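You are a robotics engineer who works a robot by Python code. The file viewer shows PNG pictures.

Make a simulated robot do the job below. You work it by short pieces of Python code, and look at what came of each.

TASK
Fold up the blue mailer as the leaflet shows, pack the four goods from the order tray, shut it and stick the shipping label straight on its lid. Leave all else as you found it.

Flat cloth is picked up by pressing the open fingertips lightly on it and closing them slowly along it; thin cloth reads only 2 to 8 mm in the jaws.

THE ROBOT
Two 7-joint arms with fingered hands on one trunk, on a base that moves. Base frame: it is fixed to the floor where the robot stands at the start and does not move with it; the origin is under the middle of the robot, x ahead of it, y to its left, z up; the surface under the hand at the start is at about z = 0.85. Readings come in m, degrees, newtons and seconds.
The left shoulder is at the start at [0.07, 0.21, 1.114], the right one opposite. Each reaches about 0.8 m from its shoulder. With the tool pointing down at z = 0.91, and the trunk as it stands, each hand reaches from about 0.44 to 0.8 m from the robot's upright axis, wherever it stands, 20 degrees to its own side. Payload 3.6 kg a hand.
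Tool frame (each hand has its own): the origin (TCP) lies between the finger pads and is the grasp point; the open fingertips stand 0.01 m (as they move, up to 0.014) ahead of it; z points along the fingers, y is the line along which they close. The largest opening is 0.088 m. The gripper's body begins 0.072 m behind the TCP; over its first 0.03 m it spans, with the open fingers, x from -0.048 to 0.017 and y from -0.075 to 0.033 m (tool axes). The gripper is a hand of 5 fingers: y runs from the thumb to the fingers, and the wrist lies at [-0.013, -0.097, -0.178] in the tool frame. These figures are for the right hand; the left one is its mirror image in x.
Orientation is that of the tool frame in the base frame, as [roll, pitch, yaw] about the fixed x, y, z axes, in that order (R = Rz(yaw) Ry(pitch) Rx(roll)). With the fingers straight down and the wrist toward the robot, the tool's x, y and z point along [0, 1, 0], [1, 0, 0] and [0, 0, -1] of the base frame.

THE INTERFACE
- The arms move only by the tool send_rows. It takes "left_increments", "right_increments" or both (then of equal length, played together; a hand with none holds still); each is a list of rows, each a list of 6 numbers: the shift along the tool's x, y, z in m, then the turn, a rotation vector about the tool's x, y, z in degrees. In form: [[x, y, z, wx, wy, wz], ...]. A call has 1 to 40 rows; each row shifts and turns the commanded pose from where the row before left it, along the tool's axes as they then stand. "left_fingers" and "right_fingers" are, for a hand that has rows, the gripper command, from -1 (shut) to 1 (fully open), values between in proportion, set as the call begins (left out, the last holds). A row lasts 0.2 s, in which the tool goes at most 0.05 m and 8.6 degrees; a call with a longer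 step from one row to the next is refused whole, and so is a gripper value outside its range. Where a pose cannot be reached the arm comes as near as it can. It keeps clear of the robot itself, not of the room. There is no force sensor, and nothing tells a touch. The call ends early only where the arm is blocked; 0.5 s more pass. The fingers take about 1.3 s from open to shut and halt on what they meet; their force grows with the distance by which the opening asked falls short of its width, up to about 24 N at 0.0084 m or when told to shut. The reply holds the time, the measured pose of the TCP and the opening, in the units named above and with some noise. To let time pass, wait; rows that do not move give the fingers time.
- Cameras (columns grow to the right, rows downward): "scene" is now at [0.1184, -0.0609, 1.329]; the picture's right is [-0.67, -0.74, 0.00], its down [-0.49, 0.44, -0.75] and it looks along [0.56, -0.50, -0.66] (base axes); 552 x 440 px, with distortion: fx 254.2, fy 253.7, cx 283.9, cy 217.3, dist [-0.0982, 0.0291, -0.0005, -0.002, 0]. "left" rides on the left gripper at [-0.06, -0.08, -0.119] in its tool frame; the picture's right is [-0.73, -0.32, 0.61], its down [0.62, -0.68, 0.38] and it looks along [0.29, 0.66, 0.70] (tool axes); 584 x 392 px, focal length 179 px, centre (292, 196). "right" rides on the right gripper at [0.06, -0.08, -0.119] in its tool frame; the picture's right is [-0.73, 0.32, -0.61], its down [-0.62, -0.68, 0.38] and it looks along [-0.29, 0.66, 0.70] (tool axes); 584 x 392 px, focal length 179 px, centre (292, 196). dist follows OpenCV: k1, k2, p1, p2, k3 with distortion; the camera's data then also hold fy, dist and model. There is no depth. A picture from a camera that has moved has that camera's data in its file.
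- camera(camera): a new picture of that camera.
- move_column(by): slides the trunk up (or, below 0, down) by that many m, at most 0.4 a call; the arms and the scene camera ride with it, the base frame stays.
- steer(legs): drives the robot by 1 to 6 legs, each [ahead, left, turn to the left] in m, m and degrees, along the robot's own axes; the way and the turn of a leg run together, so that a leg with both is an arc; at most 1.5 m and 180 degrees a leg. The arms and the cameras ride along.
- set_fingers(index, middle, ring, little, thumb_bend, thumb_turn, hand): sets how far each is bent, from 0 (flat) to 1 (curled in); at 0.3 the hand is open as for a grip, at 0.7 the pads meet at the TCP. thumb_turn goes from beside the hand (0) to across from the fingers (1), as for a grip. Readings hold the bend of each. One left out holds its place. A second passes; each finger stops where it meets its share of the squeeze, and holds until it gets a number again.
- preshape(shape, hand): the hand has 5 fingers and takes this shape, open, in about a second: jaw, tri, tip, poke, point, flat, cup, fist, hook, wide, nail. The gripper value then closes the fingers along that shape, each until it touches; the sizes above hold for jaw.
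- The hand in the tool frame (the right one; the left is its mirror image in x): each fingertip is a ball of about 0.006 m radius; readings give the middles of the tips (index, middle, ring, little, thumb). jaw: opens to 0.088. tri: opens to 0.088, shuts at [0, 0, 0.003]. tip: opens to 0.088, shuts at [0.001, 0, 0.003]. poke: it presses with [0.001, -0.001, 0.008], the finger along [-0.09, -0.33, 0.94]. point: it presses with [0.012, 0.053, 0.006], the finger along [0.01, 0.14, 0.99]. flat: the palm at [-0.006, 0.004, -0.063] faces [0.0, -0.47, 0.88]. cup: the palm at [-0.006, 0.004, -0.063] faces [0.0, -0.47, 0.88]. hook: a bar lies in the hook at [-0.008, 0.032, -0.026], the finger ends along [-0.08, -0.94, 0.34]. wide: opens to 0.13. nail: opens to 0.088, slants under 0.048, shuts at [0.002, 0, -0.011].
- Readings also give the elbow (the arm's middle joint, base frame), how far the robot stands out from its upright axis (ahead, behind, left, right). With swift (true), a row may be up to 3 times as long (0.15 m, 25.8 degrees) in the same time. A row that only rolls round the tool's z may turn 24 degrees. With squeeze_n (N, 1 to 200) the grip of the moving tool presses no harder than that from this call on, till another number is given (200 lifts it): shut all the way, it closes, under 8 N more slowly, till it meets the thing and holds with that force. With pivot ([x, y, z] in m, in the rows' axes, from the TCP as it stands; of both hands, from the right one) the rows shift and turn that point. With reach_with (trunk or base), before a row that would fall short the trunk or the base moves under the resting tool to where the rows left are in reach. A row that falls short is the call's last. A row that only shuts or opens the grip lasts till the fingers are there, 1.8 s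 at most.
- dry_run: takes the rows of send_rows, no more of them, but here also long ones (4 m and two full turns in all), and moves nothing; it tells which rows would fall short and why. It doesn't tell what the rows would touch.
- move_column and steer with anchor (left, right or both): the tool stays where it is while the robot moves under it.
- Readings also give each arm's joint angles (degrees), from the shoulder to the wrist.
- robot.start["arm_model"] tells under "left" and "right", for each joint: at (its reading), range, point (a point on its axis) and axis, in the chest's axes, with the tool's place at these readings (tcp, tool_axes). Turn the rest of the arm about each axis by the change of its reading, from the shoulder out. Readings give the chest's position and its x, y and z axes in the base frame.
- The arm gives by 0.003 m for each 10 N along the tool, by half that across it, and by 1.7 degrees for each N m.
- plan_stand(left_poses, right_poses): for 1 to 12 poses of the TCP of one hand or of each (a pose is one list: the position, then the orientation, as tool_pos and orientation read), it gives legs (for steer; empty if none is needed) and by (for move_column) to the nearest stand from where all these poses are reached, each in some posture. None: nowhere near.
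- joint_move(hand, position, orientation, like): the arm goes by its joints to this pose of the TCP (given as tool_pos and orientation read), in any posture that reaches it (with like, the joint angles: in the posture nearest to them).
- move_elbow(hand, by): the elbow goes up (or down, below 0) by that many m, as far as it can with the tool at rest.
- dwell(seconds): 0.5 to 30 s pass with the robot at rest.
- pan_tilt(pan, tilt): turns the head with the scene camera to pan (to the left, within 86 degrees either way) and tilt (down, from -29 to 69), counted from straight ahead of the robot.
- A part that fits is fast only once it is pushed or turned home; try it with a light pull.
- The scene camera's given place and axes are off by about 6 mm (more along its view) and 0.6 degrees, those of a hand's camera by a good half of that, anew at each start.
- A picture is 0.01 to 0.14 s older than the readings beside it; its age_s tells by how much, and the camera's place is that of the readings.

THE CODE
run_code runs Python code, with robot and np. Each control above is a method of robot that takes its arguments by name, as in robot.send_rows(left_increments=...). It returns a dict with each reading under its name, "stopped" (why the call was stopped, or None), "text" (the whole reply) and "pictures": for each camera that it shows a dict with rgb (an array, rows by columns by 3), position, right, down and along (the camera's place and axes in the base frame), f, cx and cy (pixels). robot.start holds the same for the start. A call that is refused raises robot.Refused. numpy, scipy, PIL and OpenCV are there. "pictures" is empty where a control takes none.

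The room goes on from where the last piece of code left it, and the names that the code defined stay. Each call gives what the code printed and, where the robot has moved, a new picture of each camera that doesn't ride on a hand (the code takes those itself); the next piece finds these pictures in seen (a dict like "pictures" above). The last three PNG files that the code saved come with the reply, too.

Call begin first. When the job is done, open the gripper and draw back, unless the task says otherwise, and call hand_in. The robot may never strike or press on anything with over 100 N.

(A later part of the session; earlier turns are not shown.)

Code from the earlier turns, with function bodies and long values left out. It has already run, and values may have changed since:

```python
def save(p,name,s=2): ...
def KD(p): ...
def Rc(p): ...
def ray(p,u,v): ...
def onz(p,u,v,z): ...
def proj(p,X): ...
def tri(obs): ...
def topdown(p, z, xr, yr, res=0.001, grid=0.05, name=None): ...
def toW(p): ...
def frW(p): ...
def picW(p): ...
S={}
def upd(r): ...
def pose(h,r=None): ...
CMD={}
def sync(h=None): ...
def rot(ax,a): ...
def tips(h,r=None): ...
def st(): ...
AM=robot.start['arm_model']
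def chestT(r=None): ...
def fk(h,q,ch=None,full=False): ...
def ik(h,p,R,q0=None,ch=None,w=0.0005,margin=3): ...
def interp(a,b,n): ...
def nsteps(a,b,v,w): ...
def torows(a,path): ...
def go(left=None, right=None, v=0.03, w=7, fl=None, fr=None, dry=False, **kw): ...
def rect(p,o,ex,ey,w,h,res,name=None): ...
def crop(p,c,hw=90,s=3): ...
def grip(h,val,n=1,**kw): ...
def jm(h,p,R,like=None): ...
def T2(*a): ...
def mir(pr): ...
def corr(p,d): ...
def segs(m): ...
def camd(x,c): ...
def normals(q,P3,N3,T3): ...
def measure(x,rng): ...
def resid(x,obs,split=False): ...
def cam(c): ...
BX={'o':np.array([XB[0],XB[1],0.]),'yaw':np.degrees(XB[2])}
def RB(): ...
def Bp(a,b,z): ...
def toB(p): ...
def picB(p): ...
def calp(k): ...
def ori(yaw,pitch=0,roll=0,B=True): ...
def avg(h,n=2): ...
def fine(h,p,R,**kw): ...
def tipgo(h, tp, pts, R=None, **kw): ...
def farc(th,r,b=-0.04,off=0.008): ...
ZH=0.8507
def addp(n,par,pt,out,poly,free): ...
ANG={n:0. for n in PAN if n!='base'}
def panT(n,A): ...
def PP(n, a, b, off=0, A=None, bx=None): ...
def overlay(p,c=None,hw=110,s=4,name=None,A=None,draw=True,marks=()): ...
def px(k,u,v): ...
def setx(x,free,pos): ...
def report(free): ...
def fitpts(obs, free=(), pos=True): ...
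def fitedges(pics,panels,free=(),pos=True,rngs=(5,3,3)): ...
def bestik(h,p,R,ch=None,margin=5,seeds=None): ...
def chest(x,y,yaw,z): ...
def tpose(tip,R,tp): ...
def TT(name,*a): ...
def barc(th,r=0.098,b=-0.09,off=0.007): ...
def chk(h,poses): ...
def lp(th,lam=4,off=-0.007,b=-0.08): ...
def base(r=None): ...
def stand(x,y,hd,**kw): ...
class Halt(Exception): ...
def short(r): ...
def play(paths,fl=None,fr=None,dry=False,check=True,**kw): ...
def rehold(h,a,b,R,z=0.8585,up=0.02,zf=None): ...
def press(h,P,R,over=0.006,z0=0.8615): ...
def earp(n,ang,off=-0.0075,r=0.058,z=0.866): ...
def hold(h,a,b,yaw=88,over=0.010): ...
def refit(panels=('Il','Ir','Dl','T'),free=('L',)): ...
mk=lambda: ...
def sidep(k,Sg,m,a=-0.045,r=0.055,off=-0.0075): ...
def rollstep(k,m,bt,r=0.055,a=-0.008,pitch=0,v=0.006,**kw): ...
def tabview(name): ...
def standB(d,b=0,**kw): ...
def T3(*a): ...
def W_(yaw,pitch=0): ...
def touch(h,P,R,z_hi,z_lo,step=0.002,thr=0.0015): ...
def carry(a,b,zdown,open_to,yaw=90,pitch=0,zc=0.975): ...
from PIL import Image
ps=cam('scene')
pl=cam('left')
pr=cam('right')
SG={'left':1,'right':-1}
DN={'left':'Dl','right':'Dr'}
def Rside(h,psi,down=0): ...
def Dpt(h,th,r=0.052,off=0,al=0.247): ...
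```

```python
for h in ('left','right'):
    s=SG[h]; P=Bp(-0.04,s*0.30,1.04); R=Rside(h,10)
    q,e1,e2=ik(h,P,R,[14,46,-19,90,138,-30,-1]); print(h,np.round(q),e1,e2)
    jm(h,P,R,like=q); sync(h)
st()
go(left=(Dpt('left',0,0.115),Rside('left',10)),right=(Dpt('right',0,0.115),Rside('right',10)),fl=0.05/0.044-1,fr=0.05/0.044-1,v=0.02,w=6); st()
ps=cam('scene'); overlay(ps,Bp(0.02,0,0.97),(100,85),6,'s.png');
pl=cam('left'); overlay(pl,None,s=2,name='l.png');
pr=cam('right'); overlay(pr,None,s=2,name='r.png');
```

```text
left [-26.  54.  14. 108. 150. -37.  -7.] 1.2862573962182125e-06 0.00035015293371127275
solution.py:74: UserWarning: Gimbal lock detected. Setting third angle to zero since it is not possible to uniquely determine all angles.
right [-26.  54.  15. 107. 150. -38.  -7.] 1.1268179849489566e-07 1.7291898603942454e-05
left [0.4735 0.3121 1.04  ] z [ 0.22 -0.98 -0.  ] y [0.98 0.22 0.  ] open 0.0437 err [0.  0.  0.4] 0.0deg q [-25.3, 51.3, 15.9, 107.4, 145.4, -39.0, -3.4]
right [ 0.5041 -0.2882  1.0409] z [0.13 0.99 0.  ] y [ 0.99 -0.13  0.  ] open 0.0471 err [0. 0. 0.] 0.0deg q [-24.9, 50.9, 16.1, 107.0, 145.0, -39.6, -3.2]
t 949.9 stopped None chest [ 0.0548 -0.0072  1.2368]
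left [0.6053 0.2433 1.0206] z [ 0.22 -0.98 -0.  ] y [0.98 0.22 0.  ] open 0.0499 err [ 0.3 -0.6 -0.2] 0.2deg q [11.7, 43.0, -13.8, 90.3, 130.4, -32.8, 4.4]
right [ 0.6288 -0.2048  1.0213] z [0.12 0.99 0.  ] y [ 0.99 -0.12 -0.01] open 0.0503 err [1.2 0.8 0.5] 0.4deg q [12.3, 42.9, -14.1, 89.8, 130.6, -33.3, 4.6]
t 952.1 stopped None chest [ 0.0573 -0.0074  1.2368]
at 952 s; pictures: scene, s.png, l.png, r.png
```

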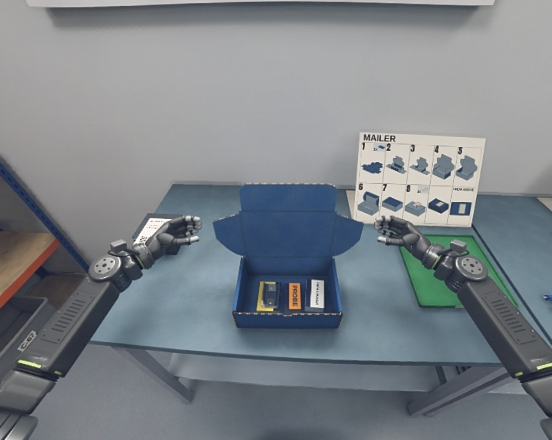

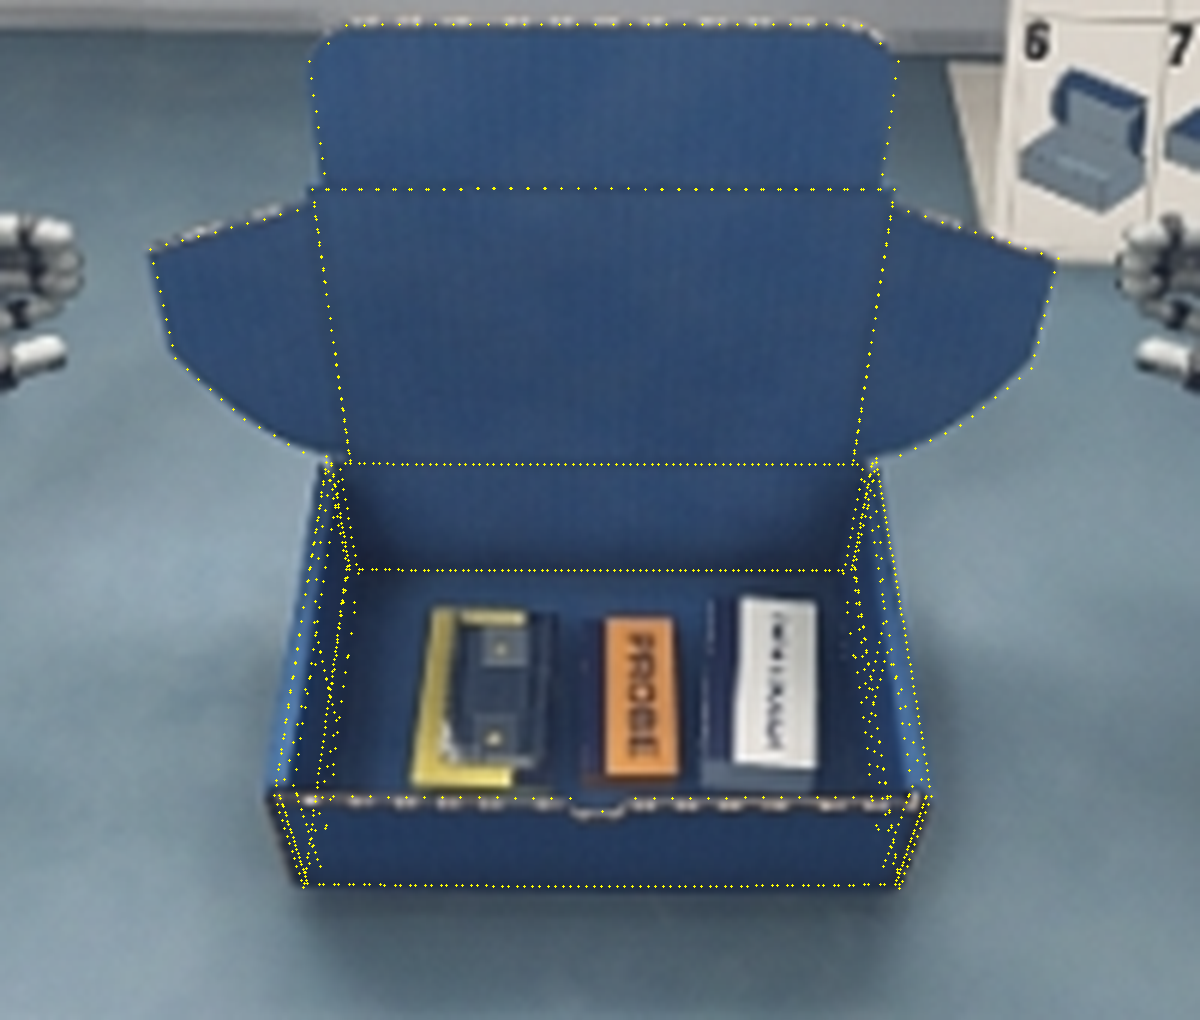

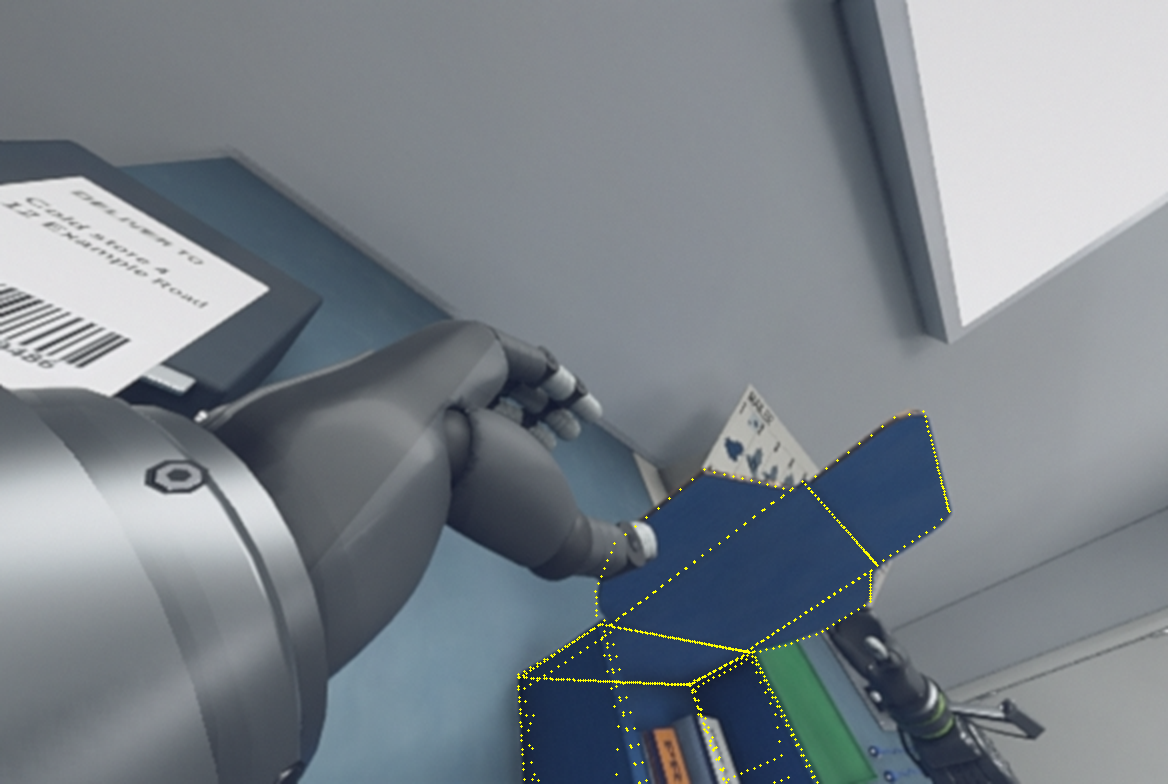

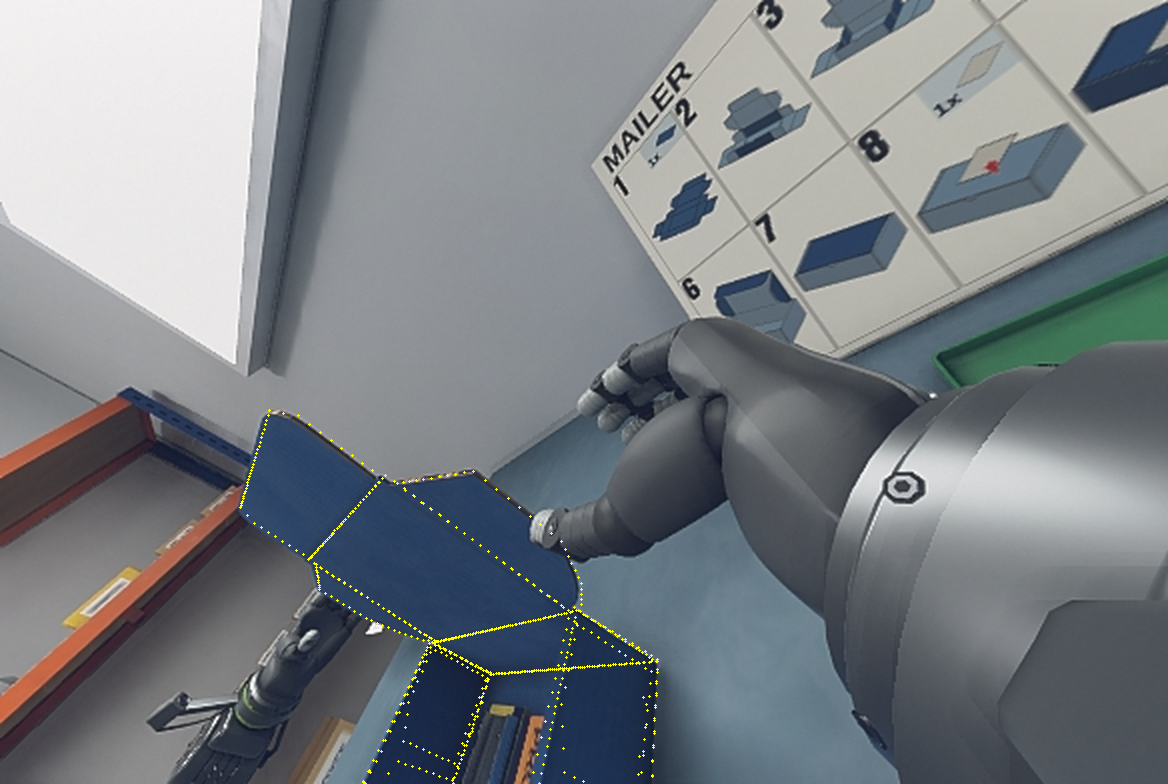

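```python
fitedges([ps,pl,pr],['T','Dl','Dr'],['L','T','Dl','Dr'],pos=False,rngs=(4,3,3))
def lidfr(A=None):
    o=PP('L',0.2,0,0,A); up=(PP('L',0.3,0,0,A)-o)/0.1; lf=(PP('L',0.2,0.1,0,A)-o)/0.1
    return np.c_[np.cross(lf,up),lf,up]
def Rside(h,psi,A=None):
    s=SG[h]; c,n=np.cos(np.radians(psi)),np.sin(np.radians(psi))
    z=np.array([n,-s*c,0]); y=np.array([c,s*n,0])
    return lidfr(A)@np.c_[np.cross(y,z),y,z]
print(lidfr())
TP=np.array([0,0,0.003])
def both(f,**kw): return go(left=f('left'),right=f('right'),**kw)
for h in SG: CMD[h]=avg(h,1)
both(lambda h:(Dpt(h,ANG[DN[h]],0.052)-Rside(h,10)@TP,Rside(h,10)),v=0.012)
upd(robot.send_rows(left_increments=[[0]*6],right_increments=[[0]*6],left_fingers=-1,right_fingers=-1,squeeze_n=8)); upd(robot.dwell(seconds=0.5)); st()
for h in SG: print(h,S['r'][h+'_fingertips'],S['r'][h+'_bend'])
ps=cam('scene'); overlay(ps,Bp(0.02,0,0.97),(100,85),6,'s.png');
pl=cam('left'); overlay(pl,pose('left')[0],(110,90),4,name='l.png');
pr=cam('right'); overlay(pr,pose('right')[0],(110,90),4,name='r.png');
```

```text
box [0.5289 0.0148] 2.87 {'L': -2.5, 'T': 0.0, 'Dl': 0.1, 'Dr': 1.4}
[49, 21, 10] 0.33
[[ 0.9957 -0.0501  0.0776]
 [ 0.05    0.9987  0.0039]
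 [-0.0777  0.      0.997 ]]
left [0.6064 0.1854 1.0207] z [ 0.22 -0.97 -0.01] y [ 0.97  0.22 -0.08] open 0.0 err [-0.   1.6 -0.2] 0.5deg q [16.2, 46.4, -27.1, 97.8, 125.5, -19.2, 15.8]
right [ 0.6218 -0.1468  1.0182] z [ 0.12  0.99 -0.01] y [ 0.99 -0.12 -0.07] open 0.0 err [ 0.1 -1.1 -2.8] 0.4deg q [15.3, 45.9, -26.0, 97.8, 125.4, -20.0, 14.8]
t 958.0 stopped None chest [ 0.0576 -0.0075  1.2369]
left [[-0.0052, 0.0037, 0.004], [0.0094, 0.005, 0.0032], [0.0226, 0.0062, -0.0002], [0.0354, 0.0044, -0.0097], [-0.0003, -0.0062, 0.0028]] [0.7, 0.7, 0.7, 0.71, 0.7, 1.0]
right [[0.0051, 0.002, 0.0032], [-0.009, 0.0035, 0.003], [-0.0247, 0.0011, 0.0], [-0.036, 0.0012, -0.0102], [0.0002, -0.0086, 0.0026]] [0.7, 0.71, 0.71, 0.72, 0.69, 1.0]
at 958 s; pictures: scene, s.png, l.png, r.png
```

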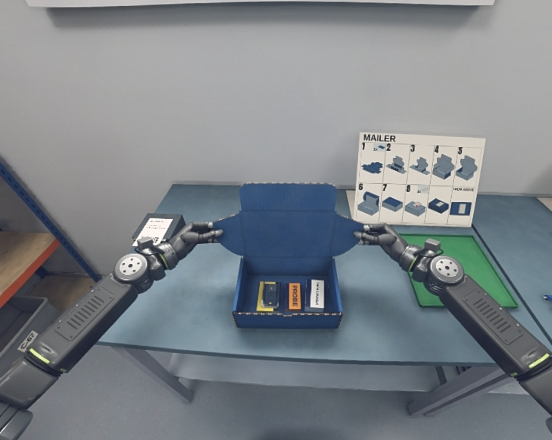

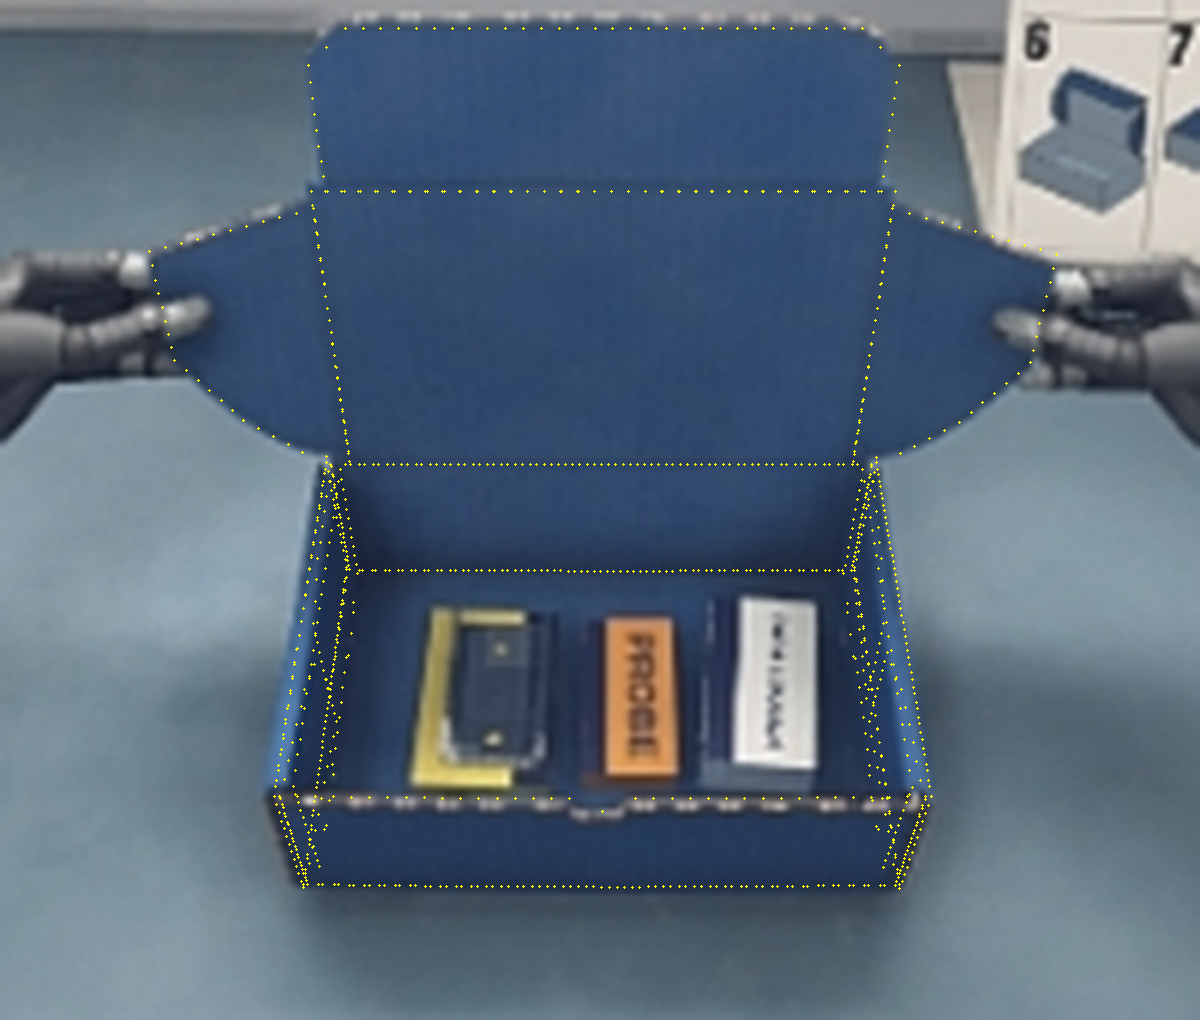

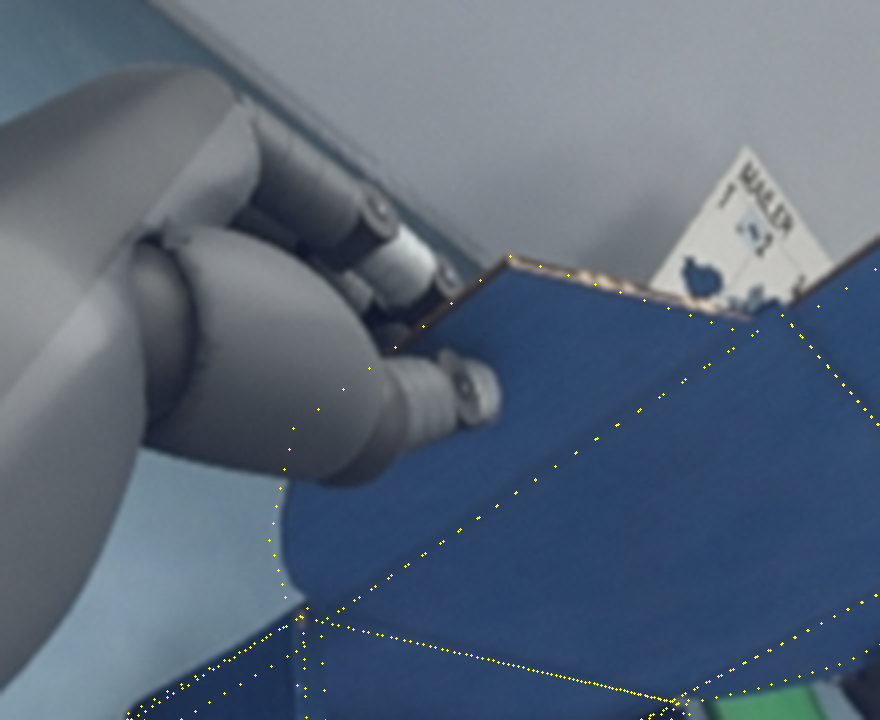

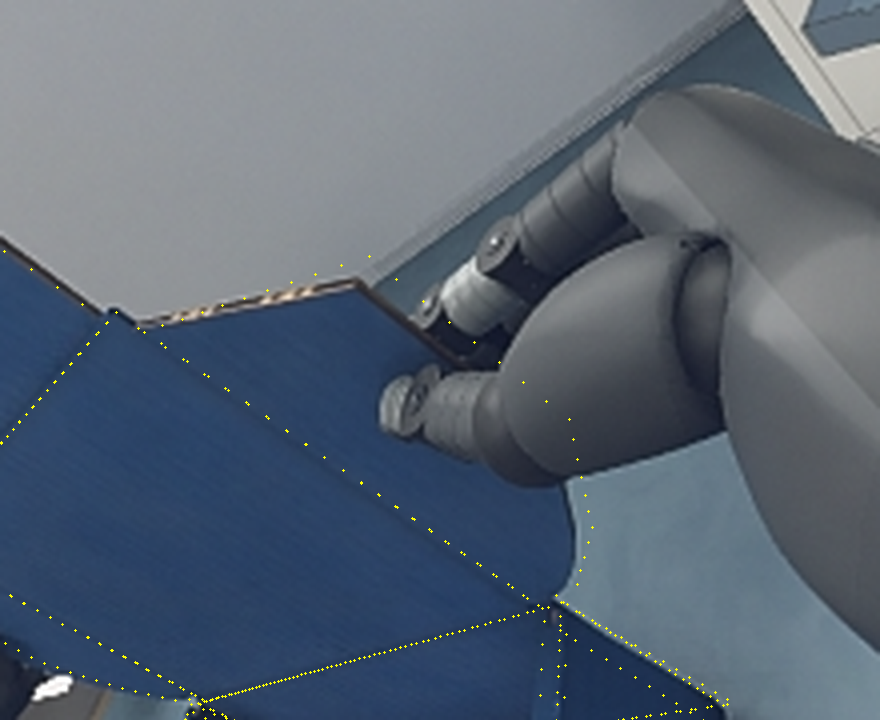

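```python
sched=[(8,18),(16,25),(24,31),(32,36),(40,40),(48,44),(55,46)]
both(lambda h:[(Dpt(h,th,0.052)-Rside(h,ps_)@TP,Rside(h,ps_)) for th,ps_ in sched],v=0.005,w=3); st()
def look3(A=None,c=None):
    global ps,pl,pr
    ps=cam('scene'); overlay(ps,Bp(0.02,0,0.97) if c is None else c,(100,85),5,'s.png',A=A);
    pl=cam('left'); overlay(pl,pose('left')[0],(130,110),4,name='l.png',A=A);
    pr=cam('right'); overlay(pr,pose('right')[0],(130,110),4,name='r.png',A=A);
look3({'Dl':55,'Dr':55})
```

```text
left [0.5628 0.1618 1.0255] z [ 0.76 -0.65 -0.06] y [ 0.65  0.76 -0.06] open 0.0001 err [-0.7  3.2  1.2] 0.6deg q [23.9, 54.0, -59.4, 126.1, 140.8, 55.8, -0.2]
right [ 0.5739 -0.1268  1.0225] z [ 0.69  0.73 -0.05] y [ 0.72 -0.69 -0.05] open 0.0 err [-3.9 -1.9 -1.8] 0.4deg q [22.0, 53.6, -58.0, 125.8, 139.4, 54.7, -0.4]
t 961.7 stopped None chest [ 0.0571 -0.0074  1.2369]
at 962 s; pictures: scene, s.png, l.png, r.png
```

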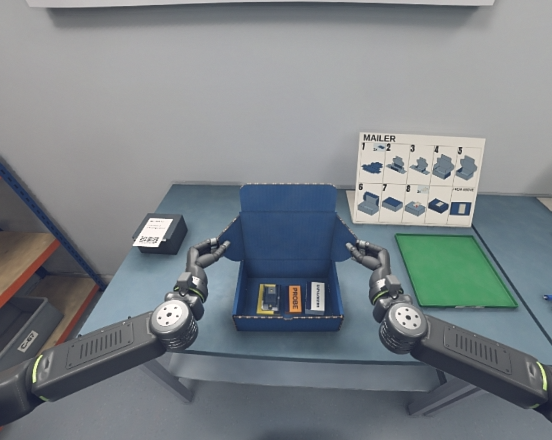

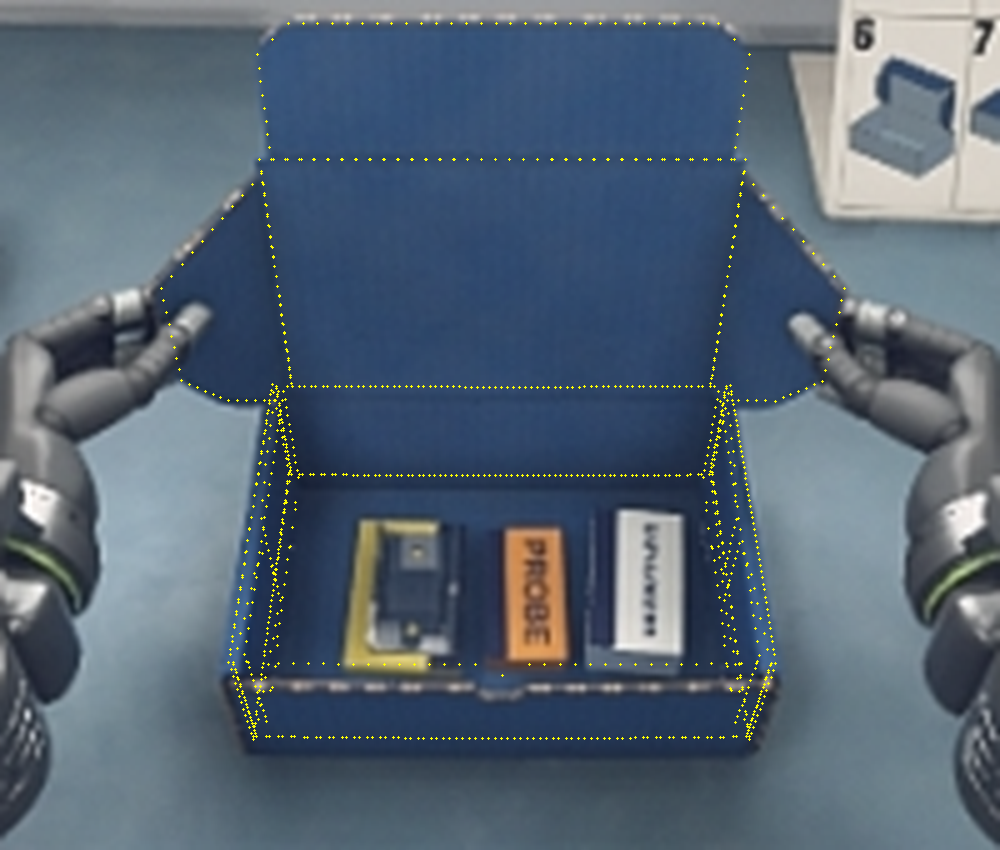

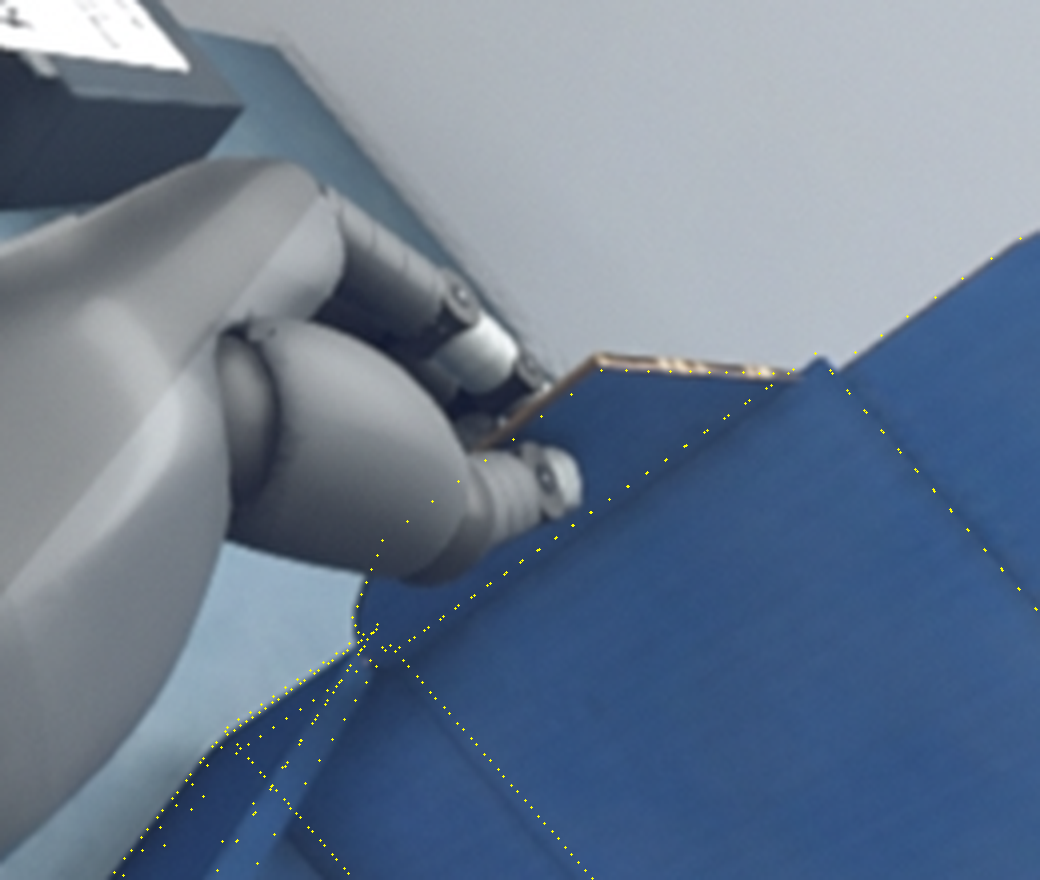

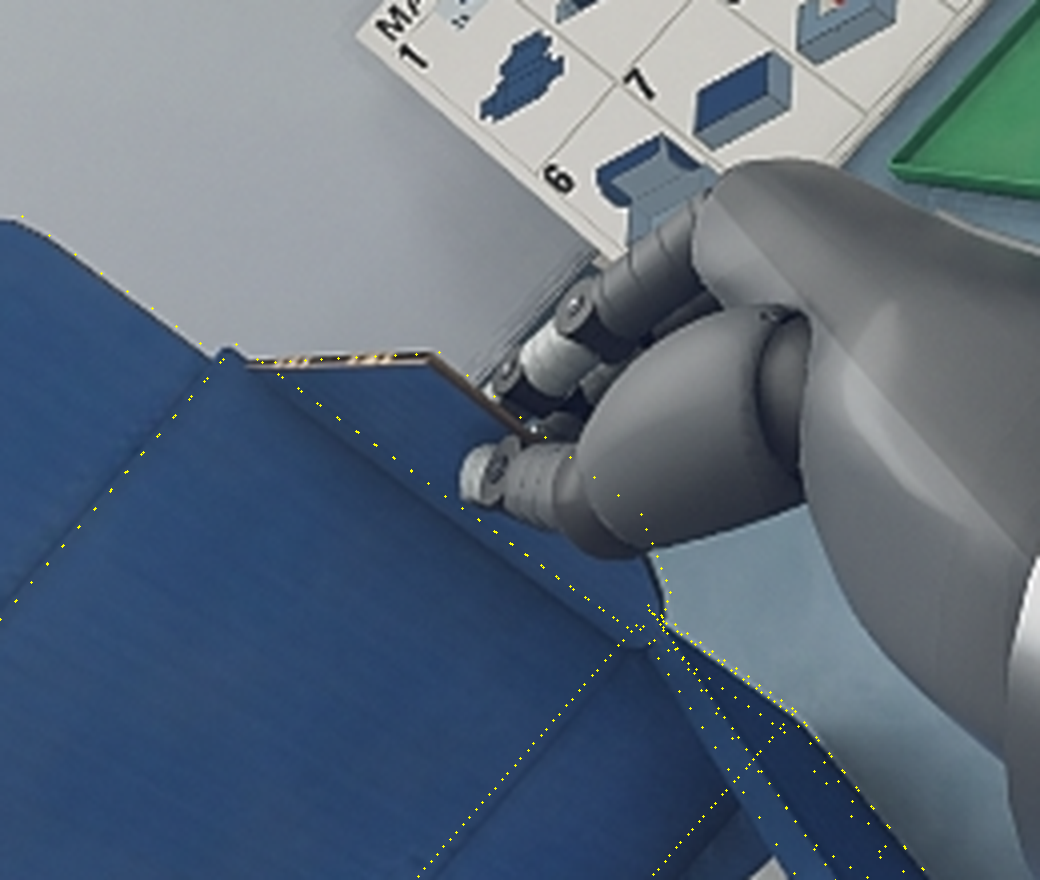

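```python
ANG.update(Dl=53,Dr=56)
fitpts([('s',246,753,'base',-0.078,0.1205),('s',758,753,'base',-0.078,-0.1205),('s',225,684,'Sl',-0.078,0.199),('s',778,684,'Sr',-0.078,-0.199),
 ('r',229,347,'L',0.302,-0.11),('l',820,354,'L',0.302,0.11),('r',433,355,'Dr',0.273,-0.177),('l',597,355,'Dl',0.273,0.177),('s',152,287,'Dl',0.273,0.177),('s',846,291,'Dr',0.273,-0.177),('r',650,648,'L',0.153,-0.11)],free=('L','Dl','Dr'))
for h in SG: upd(robot.set_fingers(thumb_bend=0.35,hand=h))
for h in SG:
    print(h,S['r'][h+'_fingertips'],S['r'][h+'_bend'])
    R,t=panT(DN[h],ANG); 
    for i in (0,1,2): print('  tip in flap frame',np.round(R.T@(RB().T@(tips(h)[i]-BX['o']-[0,0,ZH])-t),4))
look3()
```

```text
box [0.5201 0.0143] 2.78 {'L': -4.8, 'Dl': 51.9, 'Dr': 55.5}
[ 0.6  0.6 -1.1  0.9  0.  -0.7  0.1 -0.4  2.1  0.2 -1.2  1.2  0.2  0.1 -0.2  0.1  0.2  0.1 -0.   0.3 -1.7  0.4]
left [[-0.0062, 0.0059, 0.0047], [0.0092, 0.0058, 0.0027], [0.0238, 0.0049, -0.0001], [0.0365, 0.0063, -0.0106], [0.0049, -0.0444, 0.003]] [0.65, 0.7, 0.7, 0.71, 0.37, 1.0]
  tip in flap frame [ 0.2529  0.1559 -0.0069]
  tip in flap frame [ 0.2375  0.1574 -0.0072]
  tip in flap frame [ 0.2228  0.1598 -0.0069]
right [[0.0062, 0.0036, 0.004], [-0.011, 0.0031, 0.0031], [-0.0237, 0.0028, -0.0001], [-0.036, 0.0012, -0.0102], [-0.005, -0.0427, 0.0028]] [0.7, 0.71, 0.71, 0.72, 0.35, 1.0]
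  tip in flap frame [ 0.2505 -0.1577 -0.0059]
  tip in flap frame [ 0.2333 -0.1581 -0.006 ]
  tip in flap frame [ 0.2205 -0.1608 -0.0066]
at 965 s; pictures: scene, s.png, l.png, r.png
```

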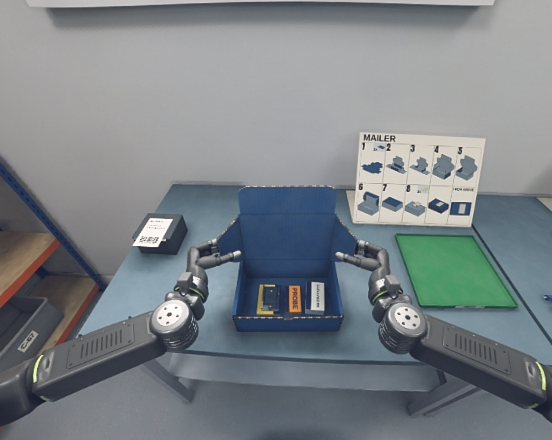

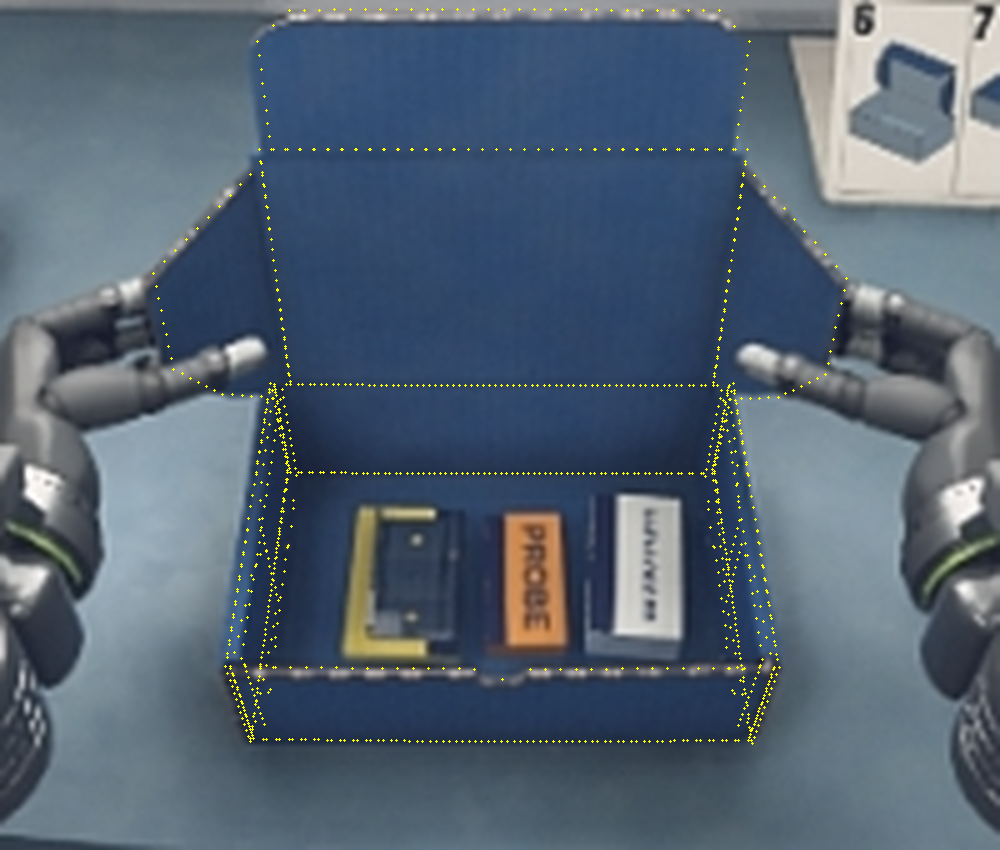

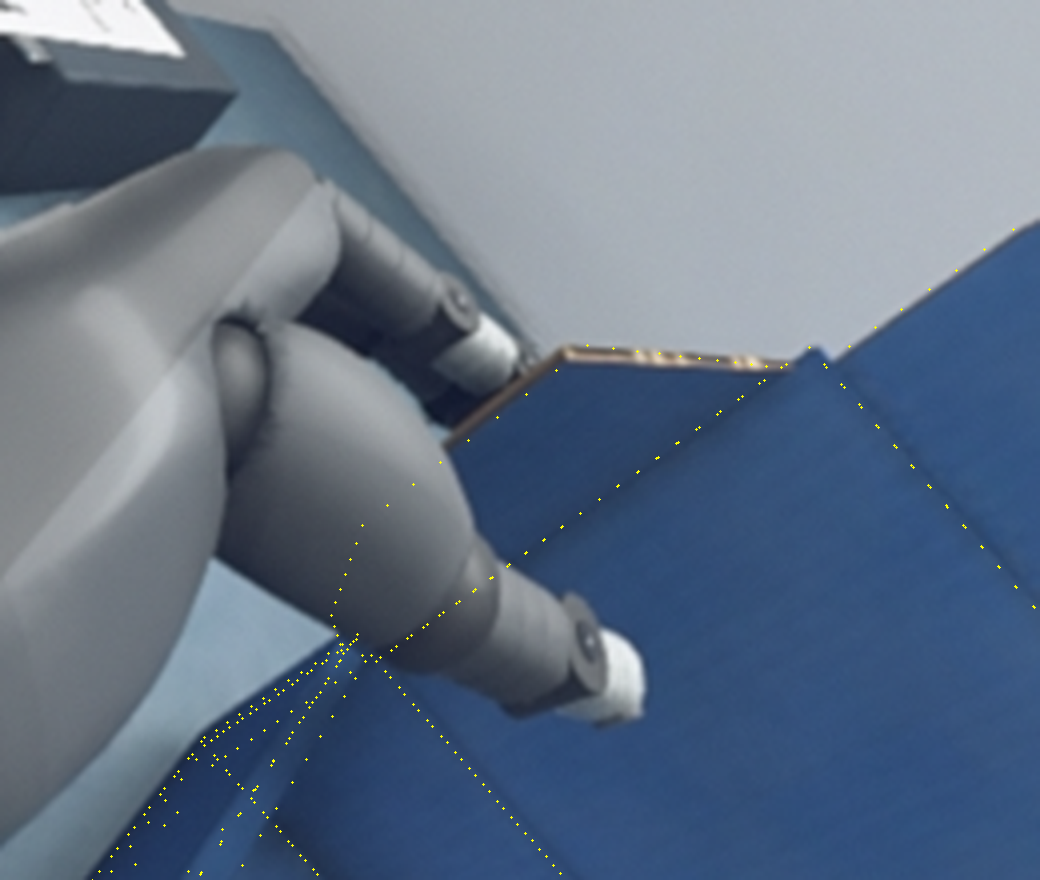

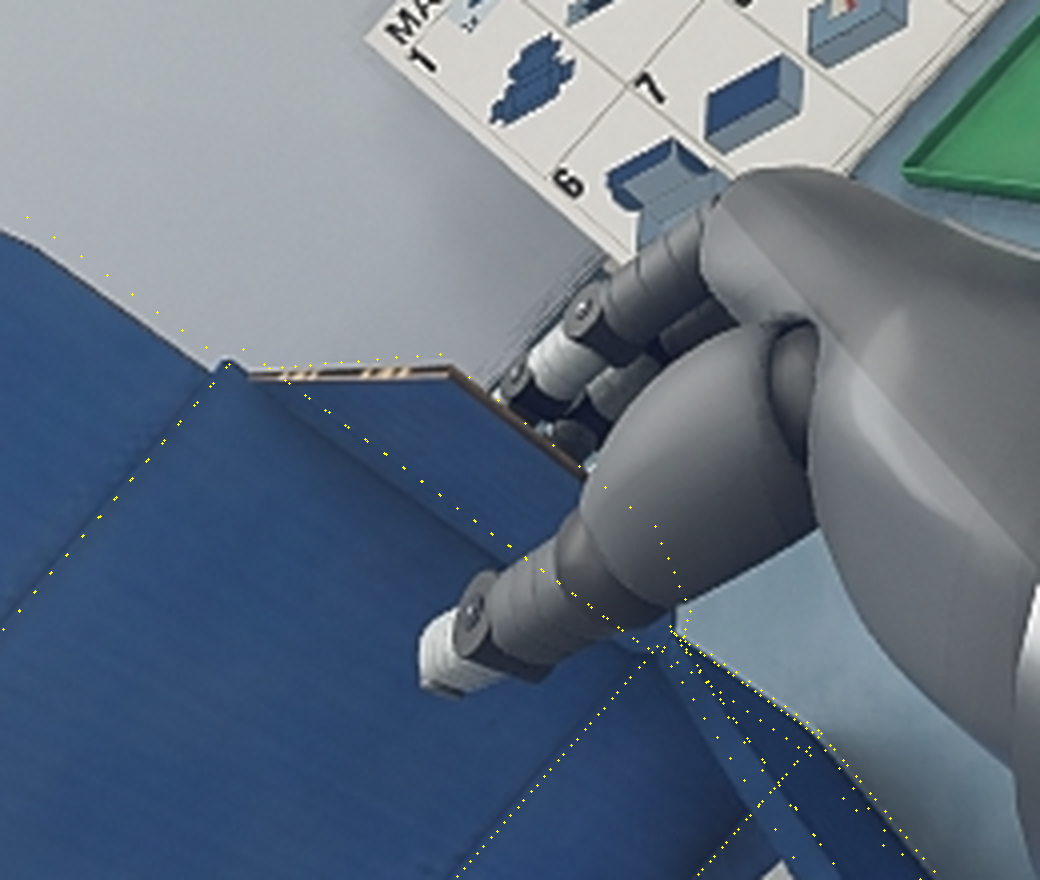

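```python
TF={h:np.array(S['r'][h+'_fingertips'][1]) for h in SG}
def sweep(ths,psi=46,r0=0.0475):
    def f(h):
        out=[]
        for th in ths:
            r=r0-0.006*np.radians(th-54)*0.7; R=Rside(h,psi)
            out.append((Dpt(h,th,r,-0.0062,al=0.236)-R@TF[h],R))
        return out
    both(f,v=0.005,w=3)
def tipang(h):
    F=lidfr(); H=PP('L',0.236,SG[h]*0.11); d=F.T@(tips(h)[1]-H); r=np.hypot(d[0],d[1])
    return round(np.degrees(np.arctan2(-d[0],SG[h]*d[1])+np.arcsin(0.0062/r)),1),round(r,4)
sweep([62,70,78,86,93,100]); st(); print([tipang(h) for h in SG])
ANG.update(Dl=100,Dr=100)
look3()
```

```text
left [0.5562 0.1241 1.0262] z [ 0.75 -0.66 -0.08] y [ 0.65  0.75 -0.09] open 0.0366 err [1.4 1.9 1.5] 0.2deg q [26.4, 48.6, -62.7, 127.9, 144.1, 61.2, -6.2]
right [ 0.5662 -0.093   1.0266] z [ 0.68  0.73 -0.08] y [ 0.72 -0.69 -0.08] open 0.0345 err [-0.8 -1.1  0.3] 0.5deg q [25.0, 48.6, -61.5, 127.7, 143.1, 60.6, -6.5]
t 967.5 stopped None chest [ 0.0572 -0.0073  1.2371]
[(np.float64(97.0), np.float64(0.0414)), (np.float64(97.3), np.float64(0.045))]
at 968 s; pictures: scene, s.png, l.png, r.png
```

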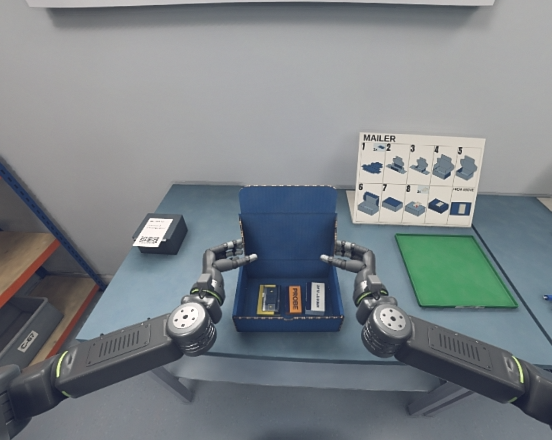

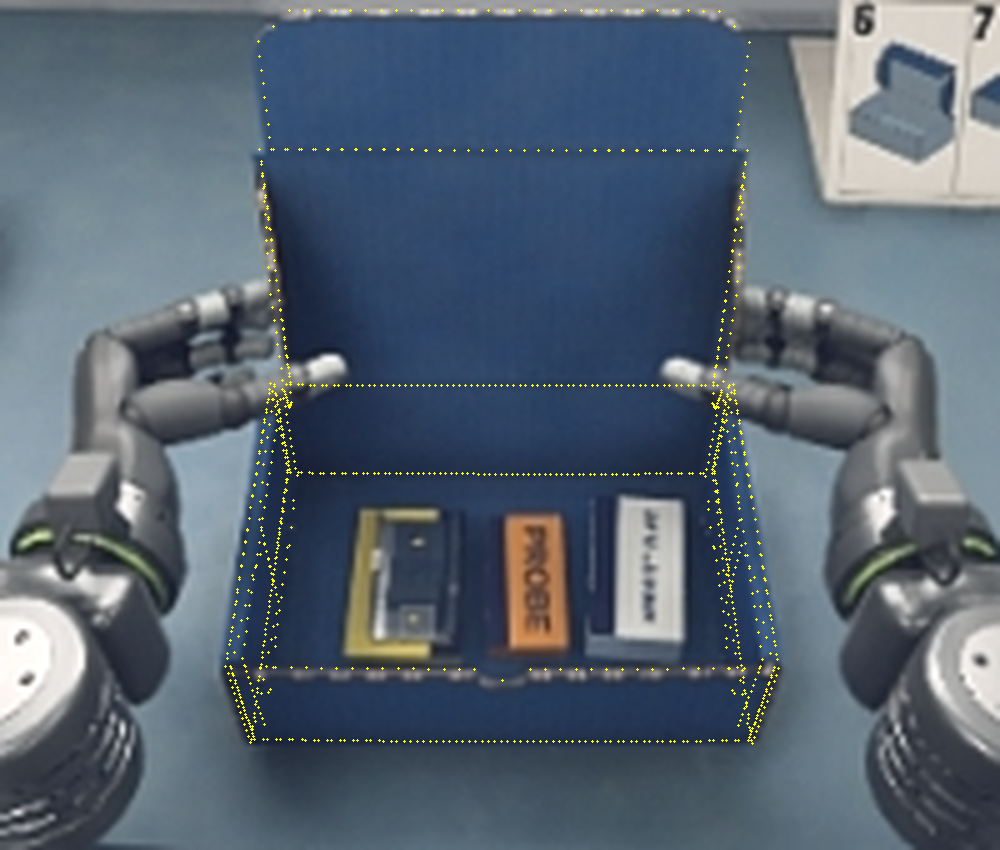

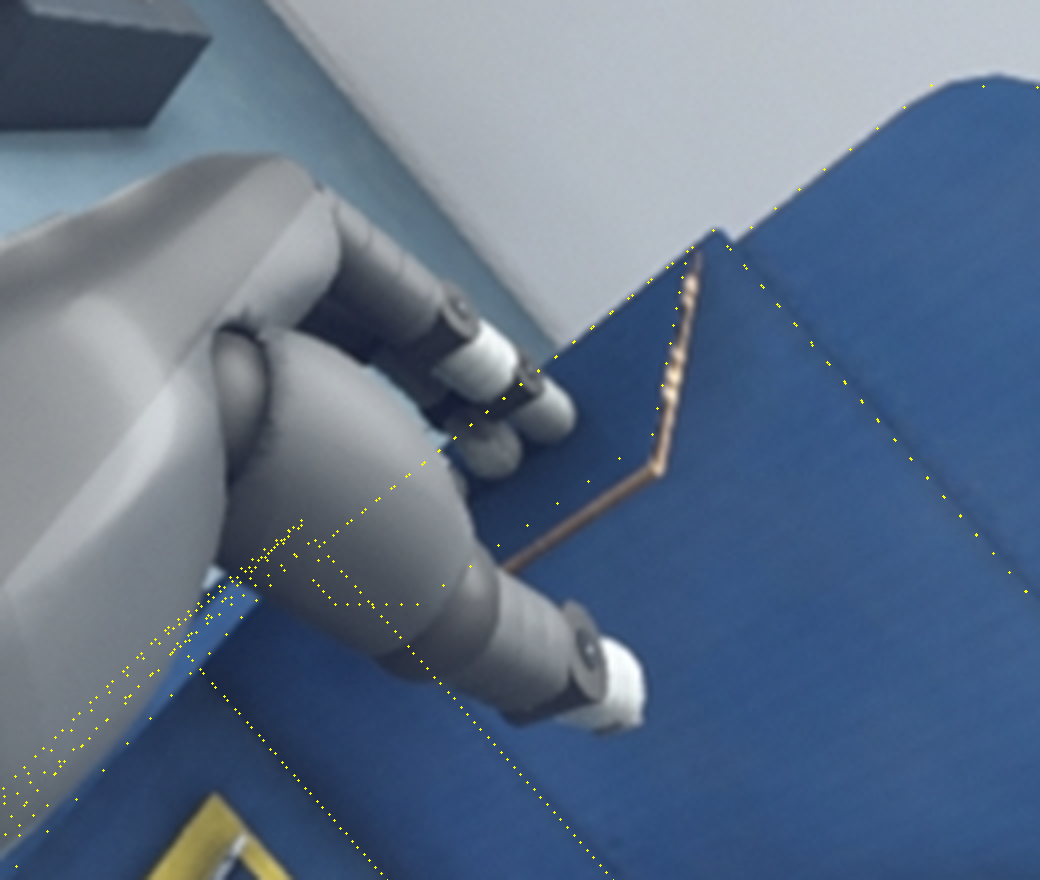

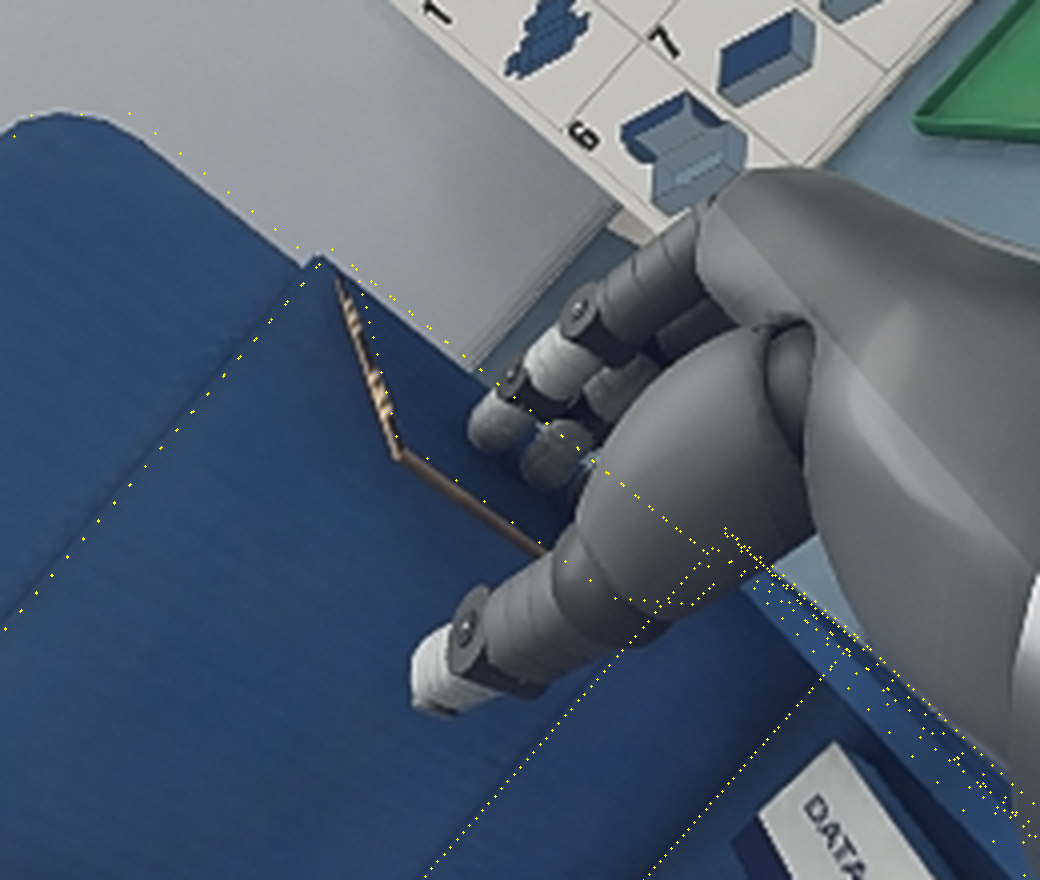

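```python
sweep([107,114,120,126],psi=44); st(); print([tipang(h) for h in SG])
pl=cam('left'); overlay(pl,pose('left')[0],(130,110),4,name='a.png',A=dict(Dl=126,Dr=126));
pr=cam('right'); overlay(pr,pose('right')[0],(130,110),4,name='b.png',A=dict(Dl=126,Dr=126));
ps=cam('scene'); overlay(ps,Bp(0.02,0,0.97),(100,85),5,'c.png',A=dict(Dl=126,Dr=126));
sweep([115,105,95,85,75],psi=44); st()
ANG.update(Dl=90,Dr=90)
pl2=cam('left'); pr2=cam('right'); ps2=cam('scene')
A_=np.hstack([np.array(Image.open('a.png')),np.array(Image.open('b.png'))]); Image.fromarray(A_).resize((1560,660)).save('a.png')
overlay(pl2,pose('left')[0],(130,110),4,name='l.png');overlay(pr2,pose('right')[0],(130,110),4,name='r.png');
import os,time; time.sleep(0.05); Image.open('a.png').save('a.png')
```

```text
left [0.5625 0.1056 1.0247] z [ 0.73 -0.68 -0.08] y [ 0.68  0.73 -0.09] open 0.0377 err [0.2 1.  0.8] 0.4deg q [27.7, 45.8, -63.3, 125.9, 144.8, 59.8, -7.3]
right [ 0.5705 -0.0721  1.024 ] z [ 0.66  0.75 -0.08] y [ 0.75 -0.66 -0.08] open 0.0345 err [-2.3  1.4 -1.5] 0.4deg q [26.3, 45.8, -62.3, 125.9, 143.7, 59.2, -7.8]
t 969.2 stopped None chest [ 0.057  -0.0074  1.2371]
[(np.float64(124.8), np.float64(0.043)), (np.float64(125.3), np.float64(0.0443))]
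left [0.5561 0.1408 1.0266] z [ 0.72 -0.69 -0.08] y [ 0.68  0.73 -0.09] open 0.0292 err [ 0.6 -1.1  2.1] 0.4deg q [25.5, 53.2, -61.1, 128.0, 144.6, 56.0, -3.0]
right [ 0.5681 -0.1098  1.0251] z [ 0.66  0.75 -0.08] y [ 0.75 -0.66 -0.08] open 0.0339 err [-1.7  1.6 -1. ] 0.5deg q [24.2, 52.9, -59.9, 127.6, 143.6, 55.4, -3.3]
t 971.7 stopped None chest [ 0.057  -0.0075  1.2371]
at 972 s; pictures: scene, l.png, r.png, a.png
```

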